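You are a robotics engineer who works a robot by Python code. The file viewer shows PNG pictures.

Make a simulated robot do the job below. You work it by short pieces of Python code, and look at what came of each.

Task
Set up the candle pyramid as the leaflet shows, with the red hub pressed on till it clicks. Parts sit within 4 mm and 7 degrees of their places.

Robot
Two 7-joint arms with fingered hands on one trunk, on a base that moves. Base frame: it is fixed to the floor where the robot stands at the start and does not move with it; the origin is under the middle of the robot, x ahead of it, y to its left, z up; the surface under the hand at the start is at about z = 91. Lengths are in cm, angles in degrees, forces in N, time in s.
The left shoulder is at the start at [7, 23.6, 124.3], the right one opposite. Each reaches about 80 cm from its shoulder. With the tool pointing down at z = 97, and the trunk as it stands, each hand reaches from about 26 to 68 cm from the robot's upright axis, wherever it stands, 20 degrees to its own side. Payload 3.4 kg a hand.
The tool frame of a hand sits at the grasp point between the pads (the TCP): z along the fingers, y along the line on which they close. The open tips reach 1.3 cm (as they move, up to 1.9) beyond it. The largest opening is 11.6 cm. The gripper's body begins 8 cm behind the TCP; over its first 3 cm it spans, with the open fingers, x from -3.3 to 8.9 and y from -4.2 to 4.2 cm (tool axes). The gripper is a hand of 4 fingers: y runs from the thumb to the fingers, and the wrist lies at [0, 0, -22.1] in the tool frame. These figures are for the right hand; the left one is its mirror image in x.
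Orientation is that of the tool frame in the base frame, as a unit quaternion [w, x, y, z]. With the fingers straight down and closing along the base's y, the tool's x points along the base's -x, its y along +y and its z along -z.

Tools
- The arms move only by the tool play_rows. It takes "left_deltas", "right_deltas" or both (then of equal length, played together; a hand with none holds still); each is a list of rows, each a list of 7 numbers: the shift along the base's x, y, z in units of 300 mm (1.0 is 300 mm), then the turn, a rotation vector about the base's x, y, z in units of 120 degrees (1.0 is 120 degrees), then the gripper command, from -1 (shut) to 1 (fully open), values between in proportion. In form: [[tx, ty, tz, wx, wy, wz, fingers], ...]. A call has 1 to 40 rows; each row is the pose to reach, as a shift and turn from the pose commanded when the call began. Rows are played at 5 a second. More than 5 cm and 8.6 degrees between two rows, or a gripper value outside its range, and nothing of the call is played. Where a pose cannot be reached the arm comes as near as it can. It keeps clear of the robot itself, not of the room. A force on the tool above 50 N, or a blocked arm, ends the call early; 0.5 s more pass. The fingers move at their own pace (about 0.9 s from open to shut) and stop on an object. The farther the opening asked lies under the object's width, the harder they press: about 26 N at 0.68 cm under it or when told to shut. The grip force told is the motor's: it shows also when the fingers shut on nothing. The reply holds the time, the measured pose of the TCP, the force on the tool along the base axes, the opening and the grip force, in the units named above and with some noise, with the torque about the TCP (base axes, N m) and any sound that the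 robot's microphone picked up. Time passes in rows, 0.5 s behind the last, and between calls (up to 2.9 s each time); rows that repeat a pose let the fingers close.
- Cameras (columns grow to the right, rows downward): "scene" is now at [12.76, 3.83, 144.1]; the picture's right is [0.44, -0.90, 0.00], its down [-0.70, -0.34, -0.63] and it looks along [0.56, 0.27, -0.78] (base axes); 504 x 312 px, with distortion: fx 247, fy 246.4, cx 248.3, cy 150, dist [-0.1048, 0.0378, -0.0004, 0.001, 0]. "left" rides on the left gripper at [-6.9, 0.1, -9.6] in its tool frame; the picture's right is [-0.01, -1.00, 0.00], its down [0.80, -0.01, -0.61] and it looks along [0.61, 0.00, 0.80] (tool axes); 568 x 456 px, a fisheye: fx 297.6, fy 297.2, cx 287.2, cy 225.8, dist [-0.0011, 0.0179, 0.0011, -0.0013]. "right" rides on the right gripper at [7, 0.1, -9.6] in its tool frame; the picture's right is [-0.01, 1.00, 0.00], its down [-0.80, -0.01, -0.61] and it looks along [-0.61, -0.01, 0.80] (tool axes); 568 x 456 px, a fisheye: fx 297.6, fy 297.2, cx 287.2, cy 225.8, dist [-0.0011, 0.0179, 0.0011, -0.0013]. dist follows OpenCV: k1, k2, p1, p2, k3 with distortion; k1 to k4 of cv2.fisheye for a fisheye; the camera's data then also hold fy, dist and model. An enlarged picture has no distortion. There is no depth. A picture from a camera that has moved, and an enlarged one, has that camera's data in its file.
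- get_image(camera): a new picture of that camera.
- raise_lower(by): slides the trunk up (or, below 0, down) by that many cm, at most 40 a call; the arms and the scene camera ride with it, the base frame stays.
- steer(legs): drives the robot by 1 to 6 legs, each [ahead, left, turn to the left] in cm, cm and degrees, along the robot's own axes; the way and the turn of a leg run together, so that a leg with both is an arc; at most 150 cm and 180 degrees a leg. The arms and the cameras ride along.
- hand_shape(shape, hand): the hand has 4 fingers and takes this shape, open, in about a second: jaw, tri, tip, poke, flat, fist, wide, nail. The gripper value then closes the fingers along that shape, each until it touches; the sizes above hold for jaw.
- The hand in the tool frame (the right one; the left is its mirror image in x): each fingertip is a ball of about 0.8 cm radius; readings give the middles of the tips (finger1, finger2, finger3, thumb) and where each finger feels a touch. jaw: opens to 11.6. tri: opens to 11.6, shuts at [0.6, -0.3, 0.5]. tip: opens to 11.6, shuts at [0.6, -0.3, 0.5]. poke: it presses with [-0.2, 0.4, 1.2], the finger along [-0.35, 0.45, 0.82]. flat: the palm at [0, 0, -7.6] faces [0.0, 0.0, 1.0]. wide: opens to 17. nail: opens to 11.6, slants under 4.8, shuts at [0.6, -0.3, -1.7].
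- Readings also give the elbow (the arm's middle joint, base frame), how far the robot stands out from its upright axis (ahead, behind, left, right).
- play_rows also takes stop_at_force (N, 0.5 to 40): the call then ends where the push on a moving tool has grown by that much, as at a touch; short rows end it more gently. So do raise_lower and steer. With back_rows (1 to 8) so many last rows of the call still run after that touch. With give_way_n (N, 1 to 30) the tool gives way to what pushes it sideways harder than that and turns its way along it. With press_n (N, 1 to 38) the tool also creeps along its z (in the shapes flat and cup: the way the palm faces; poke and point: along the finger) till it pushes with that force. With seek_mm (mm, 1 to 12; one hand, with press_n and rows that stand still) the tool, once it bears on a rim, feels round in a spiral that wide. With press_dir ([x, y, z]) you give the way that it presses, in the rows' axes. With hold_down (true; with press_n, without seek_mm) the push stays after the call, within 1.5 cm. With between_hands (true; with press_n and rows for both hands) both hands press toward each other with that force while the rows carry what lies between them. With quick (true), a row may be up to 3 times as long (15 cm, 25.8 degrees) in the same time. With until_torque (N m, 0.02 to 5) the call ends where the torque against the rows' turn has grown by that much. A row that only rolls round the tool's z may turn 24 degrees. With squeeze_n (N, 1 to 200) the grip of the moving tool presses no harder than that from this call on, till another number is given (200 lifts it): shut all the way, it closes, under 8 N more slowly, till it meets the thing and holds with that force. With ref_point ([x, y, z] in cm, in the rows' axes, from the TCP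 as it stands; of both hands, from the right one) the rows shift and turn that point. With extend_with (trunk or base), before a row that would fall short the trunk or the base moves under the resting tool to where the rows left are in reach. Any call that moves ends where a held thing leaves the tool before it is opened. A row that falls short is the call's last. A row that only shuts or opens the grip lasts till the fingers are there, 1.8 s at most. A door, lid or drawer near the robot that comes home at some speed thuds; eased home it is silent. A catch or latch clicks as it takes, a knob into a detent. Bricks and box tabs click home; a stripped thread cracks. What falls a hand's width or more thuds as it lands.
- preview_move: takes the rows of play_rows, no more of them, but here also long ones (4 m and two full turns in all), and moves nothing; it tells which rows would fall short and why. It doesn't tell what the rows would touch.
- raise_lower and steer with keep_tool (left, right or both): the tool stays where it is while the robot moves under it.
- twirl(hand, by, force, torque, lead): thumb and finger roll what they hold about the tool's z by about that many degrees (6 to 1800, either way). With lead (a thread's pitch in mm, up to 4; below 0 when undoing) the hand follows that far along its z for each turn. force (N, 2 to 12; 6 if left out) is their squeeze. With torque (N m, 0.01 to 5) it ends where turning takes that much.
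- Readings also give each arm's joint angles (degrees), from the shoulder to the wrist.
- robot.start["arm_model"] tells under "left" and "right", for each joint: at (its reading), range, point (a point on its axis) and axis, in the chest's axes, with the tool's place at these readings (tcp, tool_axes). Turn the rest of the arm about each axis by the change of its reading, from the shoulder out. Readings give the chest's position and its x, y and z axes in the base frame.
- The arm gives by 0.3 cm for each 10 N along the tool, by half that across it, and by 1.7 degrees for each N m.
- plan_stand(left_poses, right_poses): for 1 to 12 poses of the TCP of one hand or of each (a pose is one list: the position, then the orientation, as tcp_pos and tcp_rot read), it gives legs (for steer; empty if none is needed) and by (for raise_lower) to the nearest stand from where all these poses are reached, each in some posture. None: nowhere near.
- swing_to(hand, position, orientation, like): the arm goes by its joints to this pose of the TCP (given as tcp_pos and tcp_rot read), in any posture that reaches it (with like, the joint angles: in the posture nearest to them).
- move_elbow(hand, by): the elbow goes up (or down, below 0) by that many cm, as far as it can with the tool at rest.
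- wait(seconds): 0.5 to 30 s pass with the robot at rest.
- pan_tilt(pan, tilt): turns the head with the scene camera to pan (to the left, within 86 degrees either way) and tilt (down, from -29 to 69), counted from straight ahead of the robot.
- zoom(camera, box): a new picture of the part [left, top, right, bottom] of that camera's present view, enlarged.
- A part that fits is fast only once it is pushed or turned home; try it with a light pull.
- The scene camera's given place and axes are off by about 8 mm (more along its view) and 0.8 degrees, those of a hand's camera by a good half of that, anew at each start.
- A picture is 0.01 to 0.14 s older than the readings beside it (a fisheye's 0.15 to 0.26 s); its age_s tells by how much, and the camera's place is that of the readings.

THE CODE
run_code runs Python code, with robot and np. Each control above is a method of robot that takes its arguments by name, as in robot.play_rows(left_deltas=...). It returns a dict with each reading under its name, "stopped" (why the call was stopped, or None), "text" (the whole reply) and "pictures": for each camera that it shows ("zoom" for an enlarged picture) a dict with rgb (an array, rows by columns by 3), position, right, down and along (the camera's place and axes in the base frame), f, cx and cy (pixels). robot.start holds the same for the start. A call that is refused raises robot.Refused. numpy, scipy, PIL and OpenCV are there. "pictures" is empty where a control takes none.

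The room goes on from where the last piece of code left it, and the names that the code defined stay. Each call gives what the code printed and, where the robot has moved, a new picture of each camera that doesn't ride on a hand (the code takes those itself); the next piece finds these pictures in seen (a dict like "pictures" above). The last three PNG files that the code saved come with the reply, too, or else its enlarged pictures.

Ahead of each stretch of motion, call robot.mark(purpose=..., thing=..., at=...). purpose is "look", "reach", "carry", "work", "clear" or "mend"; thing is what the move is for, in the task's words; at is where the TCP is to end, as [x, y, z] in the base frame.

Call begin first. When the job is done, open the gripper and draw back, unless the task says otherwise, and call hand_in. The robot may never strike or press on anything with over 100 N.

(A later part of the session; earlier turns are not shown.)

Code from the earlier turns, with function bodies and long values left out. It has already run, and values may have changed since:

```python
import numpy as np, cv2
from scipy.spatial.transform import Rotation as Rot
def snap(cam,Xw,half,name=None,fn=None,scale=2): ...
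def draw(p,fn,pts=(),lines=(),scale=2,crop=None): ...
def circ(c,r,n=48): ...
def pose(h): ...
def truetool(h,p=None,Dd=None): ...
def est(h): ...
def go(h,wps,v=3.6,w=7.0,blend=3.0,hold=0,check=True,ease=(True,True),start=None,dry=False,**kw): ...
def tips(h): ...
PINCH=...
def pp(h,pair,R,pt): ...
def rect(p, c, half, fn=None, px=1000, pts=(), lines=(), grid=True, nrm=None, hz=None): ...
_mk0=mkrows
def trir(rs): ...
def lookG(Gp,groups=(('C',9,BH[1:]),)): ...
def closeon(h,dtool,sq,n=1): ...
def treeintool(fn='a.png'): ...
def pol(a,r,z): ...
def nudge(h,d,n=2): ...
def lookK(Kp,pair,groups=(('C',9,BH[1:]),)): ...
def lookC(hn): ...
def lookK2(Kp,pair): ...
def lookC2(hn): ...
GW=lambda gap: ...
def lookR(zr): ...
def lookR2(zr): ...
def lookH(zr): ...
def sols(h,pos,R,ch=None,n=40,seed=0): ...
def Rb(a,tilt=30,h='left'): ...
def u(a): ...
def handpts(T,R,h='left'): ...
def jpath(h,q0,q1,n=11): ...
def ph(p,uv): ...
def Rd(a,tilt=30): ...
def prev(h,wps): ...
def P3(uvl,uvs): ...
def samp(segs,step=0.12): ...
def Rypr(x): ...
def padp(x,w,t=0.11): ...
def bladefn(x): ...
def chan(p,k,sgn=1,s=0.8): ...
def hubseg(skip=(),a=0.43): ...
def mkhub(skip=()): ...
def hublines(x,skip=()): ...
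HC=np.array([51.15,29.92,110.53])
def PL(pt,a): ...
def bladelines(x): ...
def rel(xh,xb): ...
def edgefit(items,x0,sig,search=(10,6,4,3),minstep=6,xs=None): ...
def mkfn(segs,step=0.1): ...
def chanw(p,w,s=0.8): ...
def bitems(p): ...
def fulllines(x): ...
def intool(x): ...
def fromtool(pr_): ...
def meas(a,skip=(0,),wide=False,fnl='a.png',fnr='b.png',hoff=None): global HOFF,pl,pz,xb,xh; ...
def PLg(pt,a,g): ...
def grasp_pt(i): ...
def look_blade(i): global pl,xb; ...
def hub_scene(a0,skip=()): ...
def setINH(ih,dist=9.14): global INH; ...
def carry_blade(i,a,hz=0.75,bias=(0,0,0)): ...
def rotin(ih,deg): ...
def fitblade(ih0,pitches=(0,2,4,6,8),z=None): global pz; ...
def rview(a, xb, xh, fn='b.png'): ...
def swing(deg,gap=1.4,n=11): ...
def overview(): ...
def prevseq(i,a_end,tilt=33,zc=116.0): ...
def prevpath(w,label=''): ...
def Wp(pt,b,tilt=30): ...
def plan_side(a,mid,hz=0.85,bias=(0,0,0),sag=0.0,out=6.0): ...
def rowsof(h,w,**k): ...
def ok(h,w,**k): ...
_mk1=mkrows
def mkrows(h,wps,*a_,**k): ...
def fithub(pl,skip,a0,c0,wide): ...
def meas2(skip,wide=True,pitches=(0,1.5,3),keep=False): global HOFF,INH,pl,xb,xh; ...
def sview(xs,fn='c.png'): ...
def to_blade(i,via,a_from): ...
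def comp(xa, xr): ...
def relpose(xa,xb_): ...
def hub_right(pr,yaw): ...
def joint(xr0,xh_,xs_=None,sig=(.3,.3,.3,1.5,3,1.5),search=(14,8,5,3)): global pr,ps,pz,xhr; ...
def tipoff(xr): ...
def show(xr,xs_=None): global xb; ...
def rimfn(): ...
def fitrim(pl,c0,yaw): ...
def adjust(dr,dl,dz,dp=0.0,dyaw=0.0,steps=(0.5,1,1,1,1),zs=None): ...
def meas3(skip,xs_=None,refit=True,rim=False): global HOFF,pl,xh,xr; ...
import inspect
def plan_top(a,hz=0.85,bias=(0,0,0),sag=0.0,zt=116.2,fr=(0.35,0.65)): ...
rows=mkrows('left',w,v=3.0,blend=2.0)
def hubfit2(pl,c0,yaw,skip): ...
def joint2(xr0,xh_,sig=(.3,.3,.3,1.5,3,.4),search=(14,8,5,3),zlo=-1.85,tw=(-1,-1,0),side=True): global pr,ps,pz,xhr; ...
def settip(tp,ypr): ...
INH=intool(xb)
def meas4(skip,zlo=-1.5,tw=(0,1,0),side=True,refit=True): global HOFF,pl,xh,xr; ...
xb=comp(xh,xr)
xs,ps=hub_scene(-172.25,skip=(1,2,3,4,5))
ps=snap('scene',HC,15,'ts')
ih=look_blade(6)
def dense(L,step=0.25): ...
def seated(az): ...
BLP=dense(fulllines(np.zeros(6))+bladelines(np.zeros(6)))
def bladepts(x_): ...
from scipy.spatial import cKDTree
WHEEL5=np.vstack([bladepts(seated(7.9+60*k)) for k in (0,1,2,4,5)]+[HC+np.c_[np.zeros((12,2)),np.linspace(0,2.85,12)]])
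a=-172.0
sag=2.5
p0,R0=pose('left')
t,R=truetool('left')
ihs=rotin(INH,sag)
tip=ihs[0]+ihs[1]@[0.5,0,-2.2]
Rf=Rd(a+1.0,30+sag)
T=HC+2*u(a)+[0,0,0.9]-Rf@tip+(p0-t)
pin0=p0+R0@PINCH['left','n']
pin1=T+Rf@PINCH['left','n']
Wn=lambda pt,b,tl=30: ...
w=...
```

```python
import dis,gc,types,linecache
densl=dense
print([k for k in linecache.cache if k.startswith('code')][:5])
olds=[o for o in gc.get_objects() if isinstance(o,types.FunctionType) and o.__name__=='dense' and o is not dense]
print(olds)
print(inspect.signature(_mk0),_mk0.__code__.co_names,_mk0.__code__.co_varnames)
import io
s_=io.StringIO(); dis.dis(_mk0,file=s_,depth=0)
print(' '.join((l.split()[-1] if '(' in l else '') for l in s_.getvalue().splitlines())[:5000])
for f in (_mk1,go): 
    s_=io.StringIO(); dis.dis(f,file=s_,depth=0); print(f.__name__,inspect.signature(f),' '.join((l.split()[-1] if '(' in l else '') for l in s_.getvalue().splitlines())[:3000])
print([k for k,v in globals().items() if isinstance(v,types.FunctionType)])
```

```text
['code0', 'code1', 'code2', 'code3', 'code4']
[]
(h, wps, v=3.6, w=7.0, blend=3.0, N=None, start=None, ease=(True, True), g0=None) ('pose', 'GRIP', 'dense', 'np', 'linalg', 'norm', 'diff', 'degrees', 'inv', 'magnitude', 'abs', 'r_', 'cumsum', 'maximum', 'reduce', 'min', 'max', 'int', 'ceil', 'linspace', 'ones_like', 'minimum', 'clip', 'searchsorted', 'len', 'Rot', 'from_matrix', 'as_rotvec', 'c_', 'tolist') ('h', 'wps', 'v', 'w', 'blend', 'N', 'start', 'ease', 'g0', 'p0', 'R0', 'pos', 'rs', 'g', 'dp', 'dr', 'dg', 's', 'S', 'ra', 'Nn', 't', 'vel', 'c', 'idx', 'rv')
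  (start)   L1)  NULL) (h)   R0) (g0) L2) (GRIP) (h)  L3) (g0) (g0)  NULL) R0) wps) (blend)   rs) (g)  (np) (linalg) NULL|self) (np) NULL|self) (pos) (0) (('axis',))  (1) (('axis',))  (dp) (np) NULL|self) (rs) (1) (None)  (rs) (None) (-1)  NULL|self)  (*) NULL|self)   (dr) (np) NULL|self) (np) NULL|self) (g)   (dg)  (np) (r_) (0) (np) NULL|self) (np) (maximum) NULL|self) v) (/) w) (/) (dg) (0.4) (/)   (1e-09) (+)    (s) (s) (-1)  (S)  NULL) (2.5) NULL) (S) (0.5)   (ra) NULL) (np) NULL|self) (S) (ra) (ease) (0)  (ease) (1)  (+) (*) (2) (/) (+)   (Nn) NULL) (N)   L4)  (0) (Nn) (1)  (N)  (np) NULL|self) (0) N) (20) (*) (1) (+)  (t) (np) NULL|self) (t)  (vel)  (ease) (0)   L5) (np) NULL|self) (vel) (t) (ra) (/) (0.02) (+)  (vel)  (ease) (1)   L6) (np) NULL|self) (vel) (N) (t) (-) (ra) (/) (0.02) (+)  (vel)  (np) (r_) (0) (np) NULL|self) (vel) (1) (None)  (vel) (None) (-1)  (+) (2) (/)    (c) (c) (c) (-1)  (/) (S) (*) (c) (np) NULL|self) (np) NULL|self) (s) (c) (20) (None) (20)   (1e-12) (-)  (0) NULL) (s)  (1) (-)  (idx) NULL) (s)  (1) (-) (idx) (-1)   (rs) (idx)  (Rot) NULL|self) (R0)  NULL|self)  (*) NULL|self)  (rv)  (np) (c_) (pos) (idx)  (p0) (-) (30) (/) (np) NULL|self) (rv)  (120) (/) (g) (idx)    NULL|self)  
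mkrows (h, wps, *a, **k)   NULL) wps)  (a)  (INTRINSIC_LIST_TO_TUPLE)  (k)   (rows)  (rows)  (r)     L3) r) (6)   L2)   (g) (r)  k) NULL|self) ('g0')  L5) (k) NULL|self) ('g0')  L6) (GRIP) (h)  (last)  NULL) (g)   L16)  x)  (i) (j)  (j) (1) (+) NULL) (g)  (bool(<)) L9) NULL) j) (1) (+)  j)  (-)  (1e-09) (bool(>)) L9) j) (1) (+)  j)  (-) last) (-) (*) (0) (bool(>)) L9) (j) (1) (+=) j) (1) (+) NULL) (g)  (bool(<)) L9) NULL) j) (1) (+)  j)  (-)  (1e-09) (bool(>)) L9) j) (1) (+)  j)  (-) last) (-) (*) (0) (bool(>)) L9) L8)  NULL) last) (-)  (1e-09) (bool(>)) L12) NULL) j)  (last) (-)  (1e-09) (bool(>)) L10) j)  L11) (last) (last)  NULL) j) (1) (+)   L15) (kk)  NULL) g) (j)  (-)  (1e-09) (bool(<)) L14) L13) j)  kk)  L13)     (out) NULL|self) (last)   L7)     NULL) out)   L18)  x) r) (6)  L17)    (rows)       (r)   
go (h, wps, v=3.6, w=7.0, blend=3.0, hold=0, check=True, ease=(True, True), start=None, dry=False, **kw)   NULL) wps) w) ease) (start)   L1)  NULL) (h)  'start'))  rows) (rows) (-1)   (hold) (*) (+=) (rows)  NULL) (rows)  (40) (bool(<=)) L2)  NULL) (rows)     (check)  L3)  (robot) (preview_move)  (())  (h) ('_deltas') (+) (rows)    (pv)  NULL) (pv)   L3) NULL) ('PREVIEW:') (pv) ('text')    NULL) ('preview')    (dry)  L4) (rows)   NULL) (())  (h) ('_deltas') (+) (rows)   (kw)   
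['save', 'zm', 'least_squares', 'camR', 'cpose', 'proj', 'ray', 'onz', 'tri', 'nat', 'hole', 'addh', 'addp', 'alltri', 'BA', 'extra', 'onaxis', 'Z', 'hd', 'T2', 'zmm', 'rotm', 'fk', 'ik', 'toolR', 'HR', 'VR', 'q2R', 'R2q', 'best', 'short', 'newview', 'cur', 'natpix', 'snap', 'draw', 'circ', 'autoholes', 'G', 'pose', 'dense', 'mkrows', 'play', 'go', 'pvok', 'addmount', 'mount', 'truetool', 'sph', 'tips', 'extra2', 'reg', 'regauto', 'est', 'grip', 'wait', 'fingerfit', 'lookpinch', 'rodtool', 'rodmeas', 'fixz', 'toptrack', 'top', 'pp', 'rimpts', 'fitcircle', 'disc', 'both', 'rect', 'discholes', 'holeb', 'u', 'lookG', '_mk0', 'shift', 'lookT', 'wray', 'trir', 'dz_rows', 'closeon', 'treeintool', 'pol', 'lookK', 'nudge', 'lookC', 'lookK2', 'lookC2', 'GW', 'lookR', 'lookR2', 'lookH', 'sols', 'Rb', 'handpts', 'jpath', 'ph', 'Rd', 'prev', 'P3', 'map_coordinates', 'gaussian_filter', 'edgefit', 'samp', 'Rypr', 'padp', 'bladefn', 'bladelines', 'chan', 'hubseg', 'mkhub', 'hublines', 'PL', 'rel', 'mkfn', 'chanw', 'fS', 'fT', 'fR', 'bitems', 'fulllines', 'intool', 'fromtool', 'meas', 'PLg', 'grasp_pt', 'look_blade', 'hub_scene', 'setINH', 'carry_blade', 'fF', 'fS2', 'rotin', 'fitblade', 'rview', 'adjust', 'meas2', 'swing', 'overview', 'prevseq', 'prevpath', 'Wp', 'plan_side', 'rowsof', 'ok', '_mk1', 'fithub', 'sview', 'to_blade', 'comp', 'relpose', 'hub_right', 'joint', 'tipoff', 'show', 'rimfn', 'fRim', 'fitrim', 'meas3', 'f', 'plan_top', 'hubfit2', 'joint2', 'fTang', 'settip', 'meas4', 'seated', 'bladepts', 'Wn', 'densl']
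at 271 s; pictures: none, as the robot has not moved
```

```python
import ast
def oldsrc(name):
    out=[]
    for k in sorted((k for k in linecache.cache if k.startswith('code')),key=lambda k:int(k[4:])):
        src=''.join(linecache.cache[k][2]) if len(linecache.cache[k])>2 else ''
        try: tree=ast.parse(src)
        except Exception: continue
        for n_ in tree.body:
            if isinstance(n_,ast.FunctionDef) and n_.name==name: out.append((k,ast.get_source_segment(src,n_)))
    return out
o=oldsrc('dense'); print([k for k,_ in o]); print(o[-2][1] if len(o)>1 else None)
for nm in ('snap','go','HR','handpts','jpath','lookC2','lookC','fingerfit','tips','truetool','prevpath','rect','reg'):
    o_=oldsrc(nm); print(o_[-1][1] if o_ else nm+' none')
```

```text
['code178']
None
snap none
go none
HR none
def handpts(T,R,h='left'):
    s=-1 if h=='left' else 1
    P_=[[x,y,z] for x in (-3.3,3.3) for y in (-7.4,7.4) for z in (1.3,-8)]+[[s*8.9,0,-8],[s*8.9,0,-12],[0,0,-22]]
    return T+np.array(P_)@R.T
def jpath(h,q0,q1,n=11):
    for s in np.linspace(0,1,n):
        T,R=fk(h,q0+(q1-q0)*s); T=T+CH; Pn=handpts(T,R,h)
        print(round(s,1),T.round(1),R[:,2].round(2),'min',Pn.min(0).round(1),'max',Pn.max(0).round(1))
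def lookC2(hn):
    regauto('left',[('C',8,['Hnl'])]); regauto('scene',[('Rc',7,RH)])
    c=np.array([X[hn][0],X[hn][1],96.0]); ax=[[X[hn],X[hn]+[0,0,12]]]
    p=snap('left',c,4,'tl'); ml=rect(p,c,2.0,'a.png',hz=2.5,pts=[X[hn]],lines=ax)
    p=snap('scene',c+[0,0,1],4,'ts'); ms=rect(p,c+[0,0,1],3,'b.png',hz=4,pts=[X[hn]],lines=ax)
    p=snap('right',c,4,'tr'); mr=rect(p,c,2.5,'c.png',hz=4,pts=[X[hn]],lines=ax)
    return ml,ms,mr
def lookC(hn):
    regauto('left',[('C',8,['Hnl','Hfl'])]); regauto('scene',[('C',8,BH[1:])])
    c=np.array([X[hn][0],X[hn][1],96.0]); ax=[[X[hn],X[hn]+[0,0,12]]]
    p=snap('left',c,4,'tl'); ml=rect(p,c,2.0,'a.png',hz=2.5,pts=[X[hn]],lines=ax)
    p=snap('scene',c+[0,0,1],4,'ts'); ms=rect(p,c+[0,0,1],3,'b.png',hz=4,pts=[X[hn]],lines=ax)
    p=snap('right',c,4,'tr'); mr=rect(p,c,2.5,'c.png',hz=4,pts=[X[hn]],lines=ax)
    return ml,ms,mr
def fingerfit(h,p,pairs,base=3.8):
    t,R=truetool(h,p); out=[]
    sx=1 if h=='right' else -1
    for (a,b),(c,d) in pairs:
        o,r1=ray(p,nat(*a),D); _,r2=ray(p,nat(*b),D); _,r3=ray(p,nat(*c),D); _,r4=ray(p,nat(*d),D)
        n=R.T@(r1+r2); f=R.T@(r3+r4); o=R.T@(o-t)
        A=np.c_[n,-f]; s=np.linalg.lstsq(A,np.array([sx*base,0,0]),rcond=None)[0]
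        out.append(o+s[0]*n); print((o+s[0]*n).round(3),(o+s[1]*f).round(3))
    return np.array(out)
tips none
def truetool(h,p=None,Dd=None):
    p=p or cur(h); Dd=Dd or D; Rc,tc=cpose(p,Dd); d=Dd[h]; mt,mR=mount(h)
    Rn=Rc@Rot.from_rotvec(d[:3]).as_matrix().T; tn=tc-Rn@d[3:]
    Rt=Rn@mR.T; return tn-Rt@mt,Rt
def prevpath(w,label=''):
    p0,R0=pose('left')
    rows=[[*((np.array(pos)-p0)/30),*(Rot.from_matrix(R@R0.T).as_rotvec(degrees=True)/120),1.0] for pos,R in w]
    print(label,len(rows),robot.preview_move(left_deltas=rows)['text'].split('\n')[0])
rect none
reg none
at 271 s; pictures: none, as the robot has not moved
```

```python
def dense(p0,R0,g0,wps,blend):
    Pn=np.array([p0]+[np.array(w_[0],float) for w_ in wps]); Rs=Rot.from_matrix(np.array([R0]+[w_[1] for w_ in wps])); Gs=np.array([g0]+[w_[2] for w_ in wps],float)
    n=len(wps); Ls=np.linalg.norm(np.diff(Pn,axis=0),axis=1); dR=(Rs[1:]*Rs[:-1].inv()).as_rotvec()
    def lin(s):
        i=np.clip(np.floor(s).astype(int),0,n-1); f_=s-i
        return Pn[i]+(Pn[i+1]-Pn[i])*f_[:,None],Rot.from_rotvec(dR[i]*f_[:,None])*Rs[i]
    s=np.linspace(0,n,n*300+1); pos,rs=lin(s); Q=rs.as_quat()
    for i in range(1,n):
        d=min(blend,0.5*Ls[i-1],0.5*Ls[i])
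        if d<1e-3: continue
        f1,f2=d/Ls[i-1],d/Ls[i]; m=(s>i-f1)&(s<i+f2)
        if not m.any(): continue
        t_=np.where(s[m]<i,0.5*(s[m]-(i-f1))/f1,0.5+0.5*(s[m]-i)/f2)
        pa,ra=lin(i-f1*(1-t_)); pb,rb=lin(i+f2*t_)
        pos[m]=pa+(pb-pa)*t_[:,None]; Q[m]=(Rot.from_rotvec((rb*ra.inv()).as_rotvec()*t_[:,None])*ra).as_quat()
    return pos,Rot.from_quat(Q),np.interp(s,np.arange(n+1),Gs)
rows=mkrows('left',w,v=3.0,w=7.5,blend=2.0); print(len(rows),robot.preview_move(left_deltas=rows)['text'])
print(np.round(np.array(rows)*[30,30,30,120,120,120,1],1))
trw=cKDTree(WHEEL5)
for r_ in rows:
    Rr=Rot.from_rotvec(np.array(r_[3:6])*120,degrees=True).as_matrix()@R; tt=t+30*np.array(r_[:3]); i5=rotin(INH,5)
    pts=(BLP@i5[1].T+i5[0])@Rr.T+tt; print(tt.round(1),round(trw.query(pts)[0].min(),1),end=' | ')
print(w[-1][0],est('left'))
```

```text
19 every row is in reach
left fingertips at the last pose, as now bent (base frame): [[47.3, 30.5, 112.9], [44.1, 29.6, 114.8], [44.3, 28.4, 114.8], [47.5, 28.4, 112.9]]
[[  0.   -0.    0.7   0.   -0.    0.1  -1. ]
 [  0.   -0.    2.5   0.1  -0.1   0.2  -1. ]
 [ -0.1   0.1   5.4   0.2  -0.2  -0.9  -1. ]
 [ -0.5   0.3   8.3   0.2  -0.2  -4.2  -1. ]
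 [ -0.8   0.5  11.3   0.2  -0.2  -7.8  -1. ]
 [ -1.2   0.8  14.2   0.1  -0.2 -11.3  -1. ]
 [ -1.8   0.6  17.1   0.1  -0.2 -16.   -1. ]
 [ -3.4  -1.   18.6   0.1  -0.2 -23.4  -1. ]
 [ -5.1  -2.8  19.7   0.1  -0.3 -30.9  -1. ]
 [ -6.7  -4.5  20.9   0.1  -0.3 -38.3  -1. ]
 [ -8.4  -6.4  21.9   0.   -0.2 -45.7  -1. ]
 [-10.2  -8.8  22.2  -0.2   0.  -52.   -1. ]
 [-11.8 -11.3  22.2  -0.6   0.3 -57.3  -1. ]
 [-13.4 -13.8  22.2  -1.    0.6 -62.8  -1. ]
 [-15.  -16.3  22.2  -1.3   0.9 -68.2  -1. ]
 [-16.6 -18.8  22.2  -1.7   1.3 -73.7  -1. ]
 [-17.9 -20.8  21.1  -2.    1.5 -77.8  -1. ]
 [-17.9 -20.8  19.3  -2.    1.5 -78.   -1. ]
 [-17.9 -20.8  18.6  -2.    1.5 -78.   -1. ]]
[64.  50.1 96.2] 16.7 | [64.  50.1 98. ] 15.1 | [ 63.9  50.2 100.9] 12.6 | [ 63.6  50.4 103.9] 10.0 | [ 63.2  50.7 106.8] 7.5 | [ 62.8  50.9 109.7] 5.5 | [ 62.2  50.7 112.6] 4.2 | [ 60.6  49.1 114.1] 2.4 | [ 58.9  47.4 115.2] 1.6 | [ 57.3  45.6 116.4] 2.9 | [ 55.6  43.7 117.4] 4.1 | [ 53.8  41.3 117.7] 4.5 | [ 52.2  38.8 117.7] 3.6 | [ 50.6  36.3 117.7] 3.5 | [ 49.   33.8 117.8] 3.6 | [ 47.4  31.3 117.8] 2.4 | [ 46.1  29.4 116.6] 1.7 | [ 46.1  29.3 114.8] 1.1 | [ 46.1  29.3 114.2] 0.9 | [ 46.17843108  29.31430742 114.1791636 ] (array([64.05648801, 50.14476038, 95.53787375]), array([[-0.04347822, -0.99867843, -0.02740518],
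       [-0.86373839,  0.05136035, -0.50131637],
       [ 0.50206138,  0.00187456, -0.86482996]]))
at 271 s; pictures: scene
```

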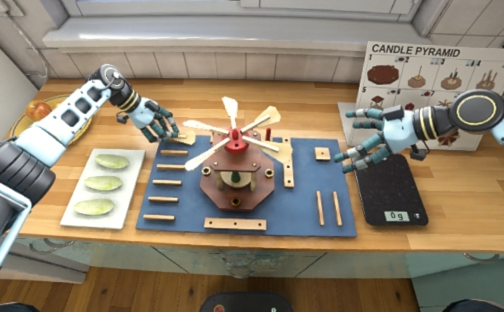

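```python
w=[Wn(pin0+[0,0,4.5],-92.6),Wn([63.0,52.5,113],-110),Wn([57,45.5,116.6],-140),Wn([pin1[0],pin1[1],116.6],a+1,30+sag),Wn(pin1,a+1,30+sag)]
robot.mark(purpose="carry", thing="blade", at=(T-[0,0,2.1]).round(1).tolist())
r=go('left',w,v=3.0,w=7.5,blend=2.0,hold=3)
INH=rotin(INH,5); SK=(1,2,3,4,5)
pl=snap('left',HC+0.3*u(a)+[0,0,-0.3],5.5,'tl')
bs=[]
for dx in (-.5,0,.5):
  for dy in (-.5,0,.5):
    xq,iq=fitrim(pl,HC+[dx,dy,0],a); bs.append((iq['inl'],iq['n'],xq))
bs.sort(key=lambda b:-b[0]); xq=bs[0][2]; print([(b[0],b[1]) for b in bs],xq.round(2))
xh,i1=hubfit2(pl,xq[:3],a,SK); HOFF=xh[:3]-HC
xr0=relpose(xh,fromtool(INH)); print('hub',xh.round(2).tolist(),i1['inl'],i1['n'],'| as held: tip',tipoff(xr0).round(3),xr0[3:].round(1))
xr,i_,ir=joint(xr0,xh,xs,sig=(.3,.3,.3,1.5,3,.5)); print(i_['inl'],i_['n'],ir['inl'],ir['n']); show(xr,xs)
draw(pl,'c.png',lines=hublines(xh)+bladelines(xb)+fulllines(xb)+[circ(xh[:3],3.0)])
```

```text
left read-cmd [-0.13 -0.12  0.11]
t=275.9 stop=None
 left pos [45.99, 29.12, 114.34] z [-0.53  -0.092 -0.843] x [-0.833 -0.131  0.538] F [-0.3, 0.7, 0.3] T [-0.01, 0.02, 0.02] gap 0.41 grip 10.0 q [87.0, 15.8, -86.2, 76.5, -62.4, 102.3, -16.5]
 extra: left_mean force: [0.11, 0.09, -0.19] | left_touch: [[-1.93, 0.36, 0.41], -, -, [-1.81, -0.36, 0.38]] | right_mean force: [0.4, 0.07, 0.05] | left joints allow a turn about the tool's z of: [160.0, -220.0]
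 chest [6.41, 27.8, 133.34] base [6.1, 28.01, -0.3]
[(81, 82), (81, 82), (81, 82), (81, 82), (81, 82), (81, 82), (53, 73), (53, 73), (53, 74)] [ 5.1340e+01  2.9820e+01  1.1064e+02 -1.7200e+02  1.0000e-01 -1.0000e-02]
hub [51.33, 29.81, 110.62, -172.0, 0.1, -0.01] 81 82 | as held: tip [0.098 0.046 0.888] [0.2 2.6 0.6]
169 219 79 82
tip (radial,left,up) [0.205 0.123 0.759] ypr [0.7 0.8 1.4] in hand [-3.27 -0.19 -1.41]
at 276 s; pictures: scene, a.png, b.png, c.png
```

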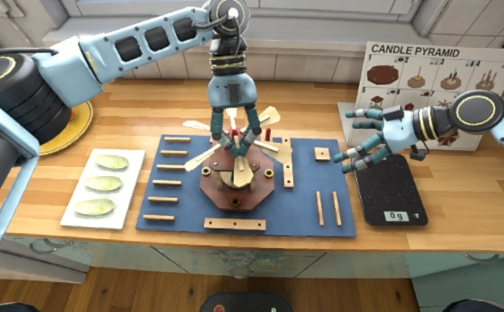

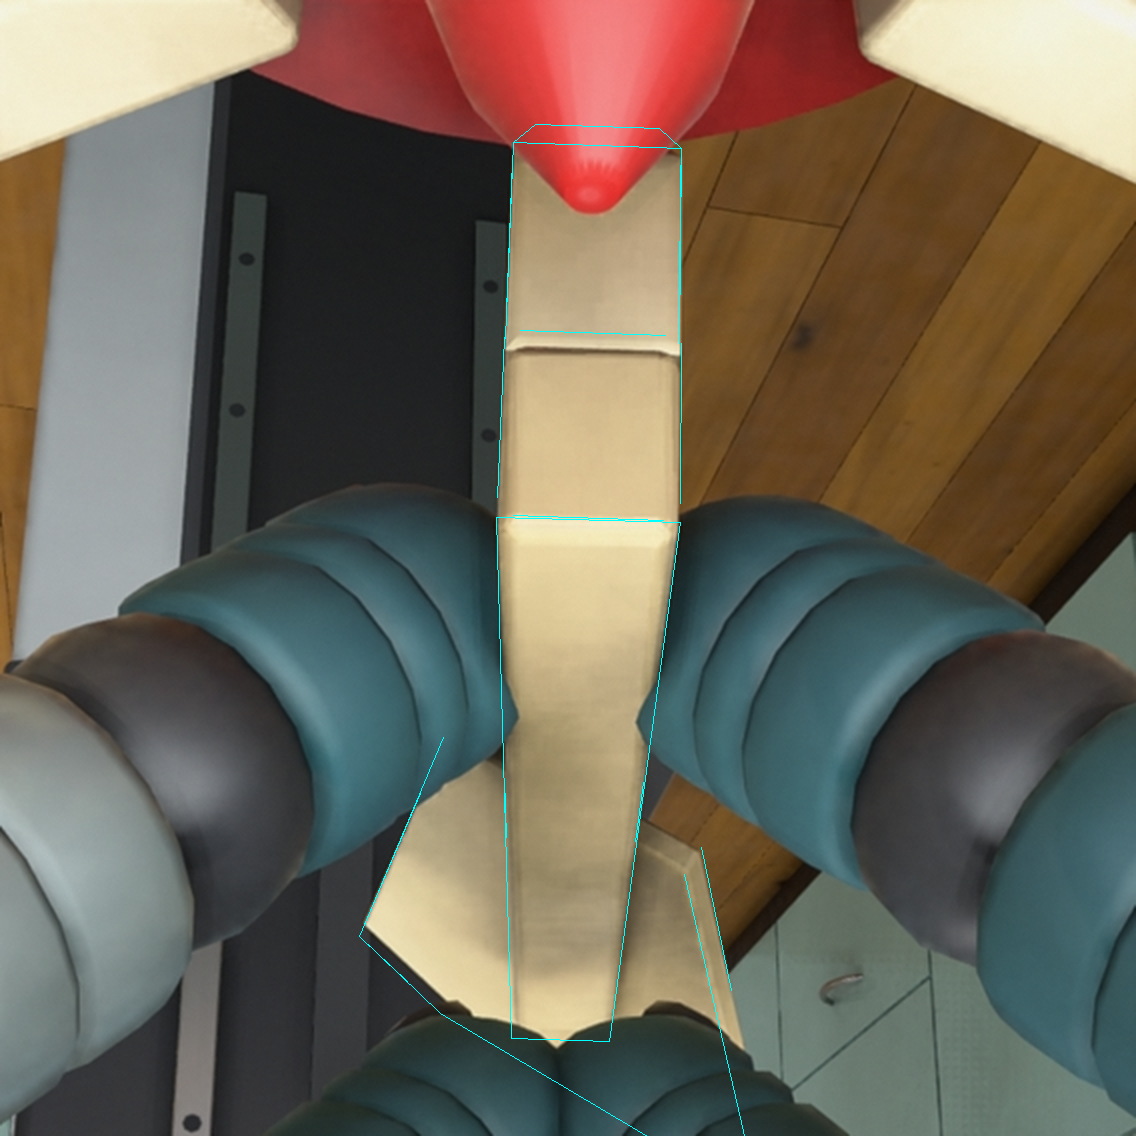

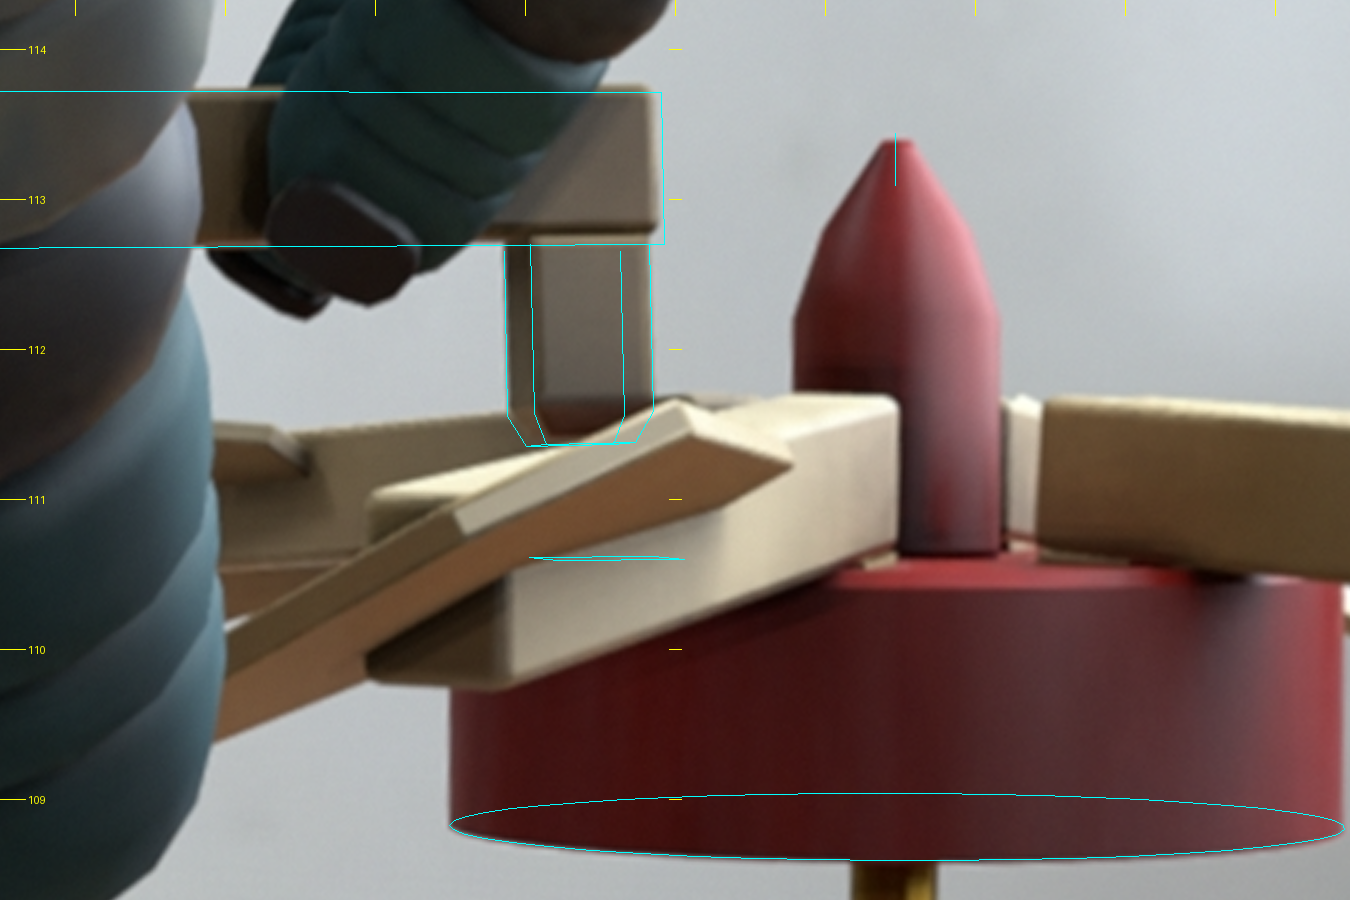

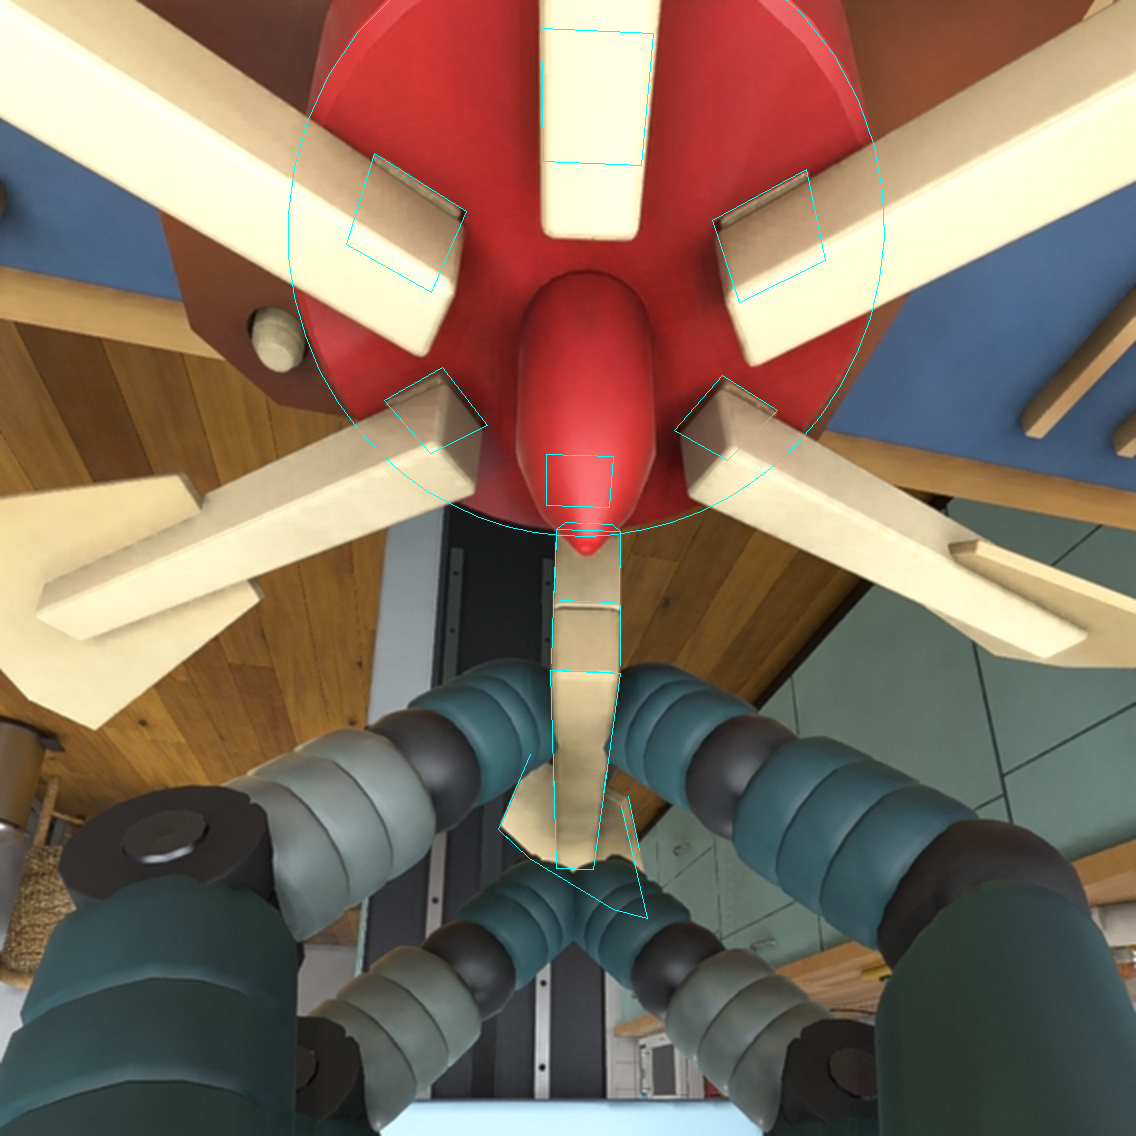

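```python
xr=settip([0.20,0.11,0.80],[0.7,1.4,1.0]); xb=comp(xh,xr); INH=intool(xb)
r=adjust(-0.20,-0.11,-0.48,dp=-0.5,dyaw=-0.6)
meas4(SK,zlo=-1.5,tw=(0,1,0),side=False)
```

```text
left read-cmd [ 0.01 -0.19 -0.05]
t=277.3 stop=None
 left pos [46.33, 29.22, 113.73] z [-0.538 -0.089 -0.839] x [-0.829 -0.124  0.545] F [-0.3, 0.8, 0.1] T [0.0, -0.02, -0.01] gap 0.41 grip 10.5 q [86.5, 15.4, -86.6, 75.2, -62.6, 102.7, -17.9]
 extra: left_mean force: [0.13, 0.21, 0.11] | left_touch: [[-1.91, 0.41, 0.42], -, -, [-1.82, -0.33, 0.38]] | right_mean force: [-0.08, 0.06, 0.04] | left joints allow a turn about the tool's z of: [150.0, -220.0]
 chest [6.41, 27.78, 133.34] base [6.1, 28.01, -0.3]
hub [51.25, 29.74, 110.68, -172.0, 0.1, -0.01] 65 73 | as held: tip [-0.008 -0.057  0.25 ] [0.3 0.9 0.8]
108 140
tip (radial,left,up) [-0.    -0.054  0.258] ypr [0.2 0.4 1. ] in hand [-3.23 -0.19 -1.44]
at 277 s; pictures: scene, a.png, b.png, c.png
```

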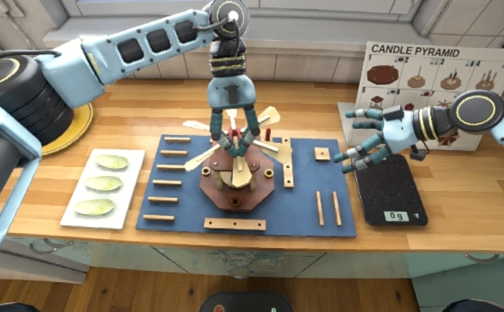

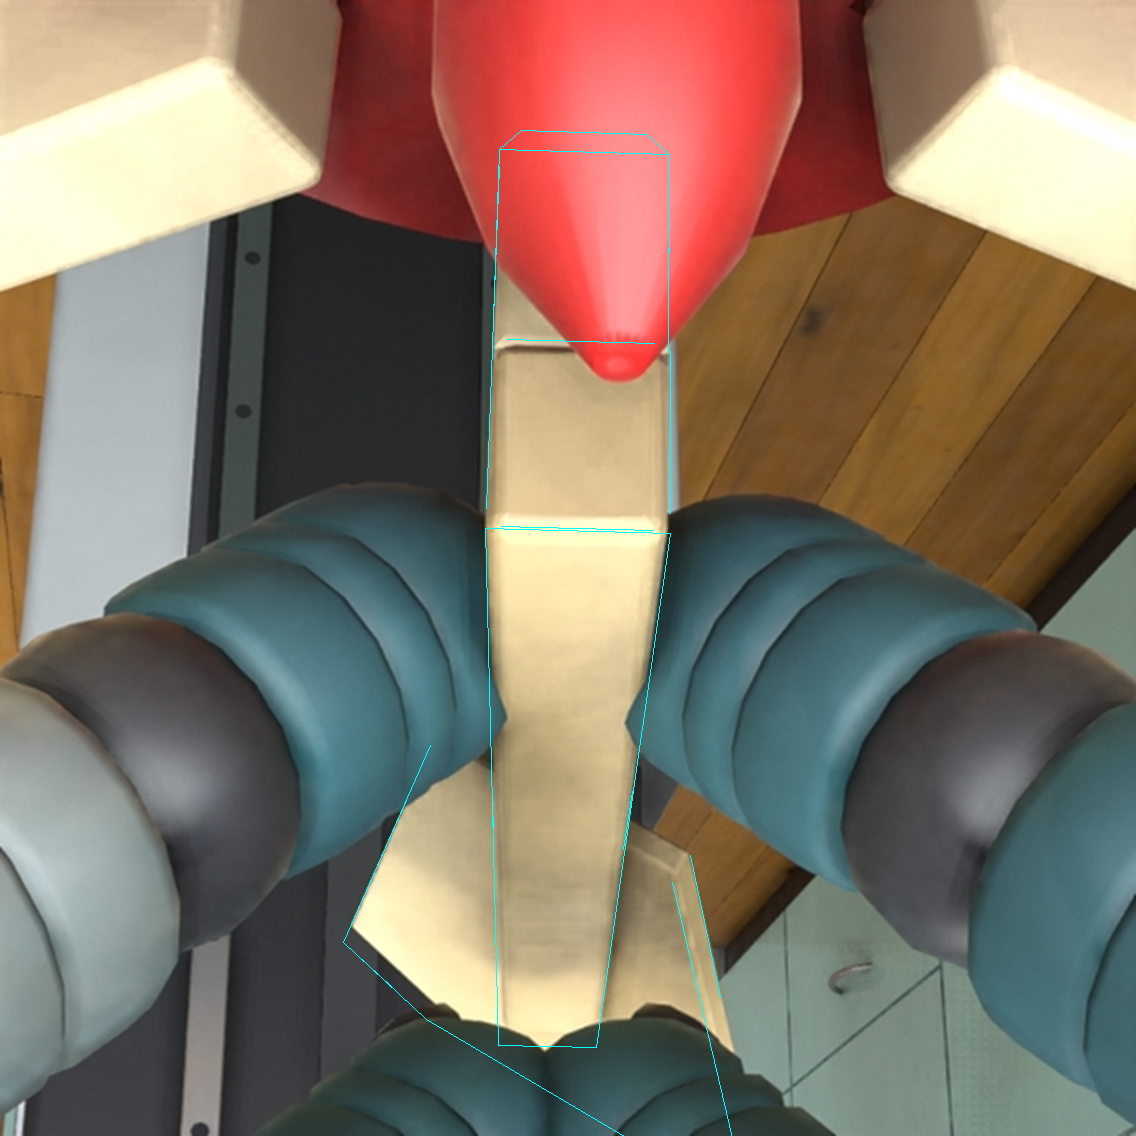

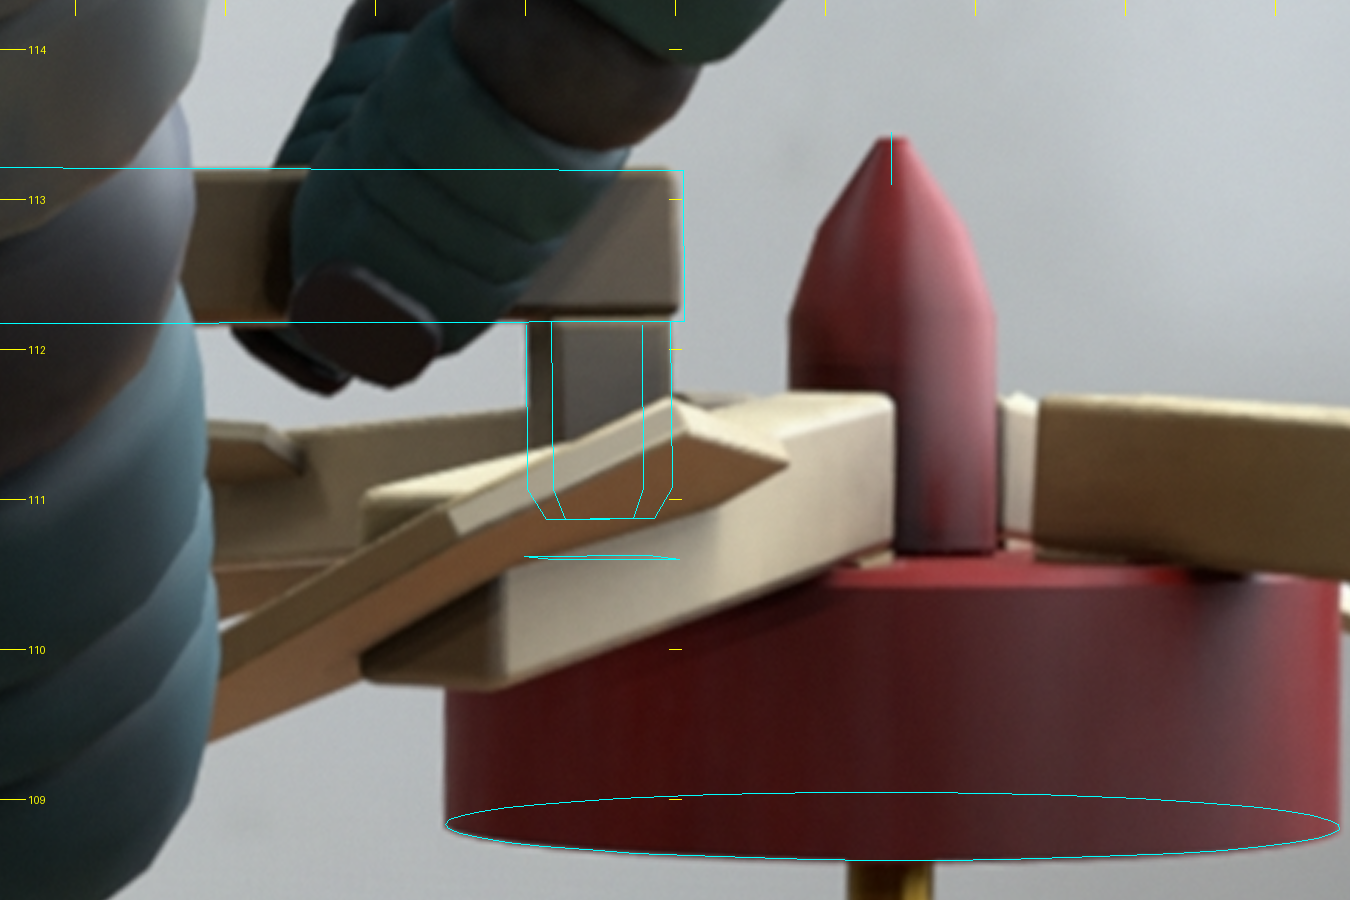

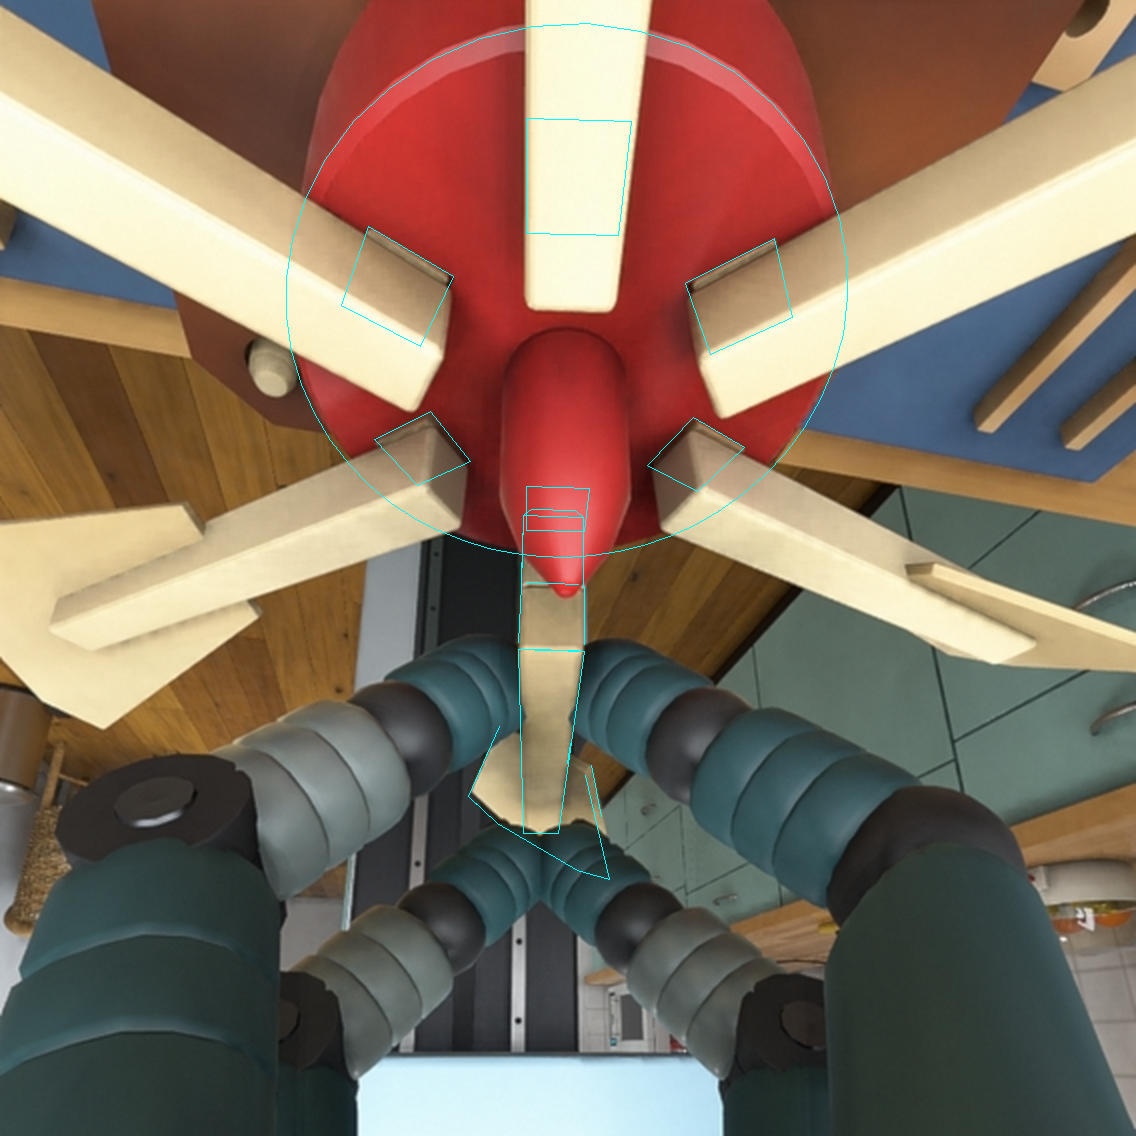

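```python
r=adjust(0,0.06,0,steps=(1,)*7,zs=(-.2,-.5,-.8,-1.15,-1.48,-1.48,-1.48))
pl=snap('left',HC+HOFF+0.3*u(a)+[0,0,-0.3],5.5,'tl'); draw(pl,'a.png')
pr=snap('right',HC+1.5*u(a)+[0,0,1.0],5,'tr'); rect(pr,HC+1.5*u(a)+[0,0,0.8],4.5,'b.png',hz=3,px=1350)
ps=snap('scene',HC,15,'ts'); draw(ps,'c.png')
```

```text
left read-cmd [-0.01 -0.13  0.06]
t=278.8 stop=None
 left pos [46.32, 29.22, 112.36] z [-0.538 -0.089 -0.839] x [-0.829 -0.124  0.545] F [-0.4, 0.1, 0.5] T [0.01, -0.01, -0.02] gap 0.41 grip 10.1 q [85.2, 15.3, -87.4, 74.9, -63.8, 101.5, -18.8]
 extra: left_mean force: [0.16, 0.11, -0.2] | left_touch: [[-1.82, 0.38, 0.45], -, -, [-1.71, -0.4, 0.43]] | right_mean force: [0.16, 0.14, -0.02] | left joints allow a turn about the tool's z of: [150.0, -220.0]
 chest [6.41, 27.78, 133.34] base [6.1, 28.01, -0.3]
at 279 s; pictures: scene, a.png, b.png, c.png
```

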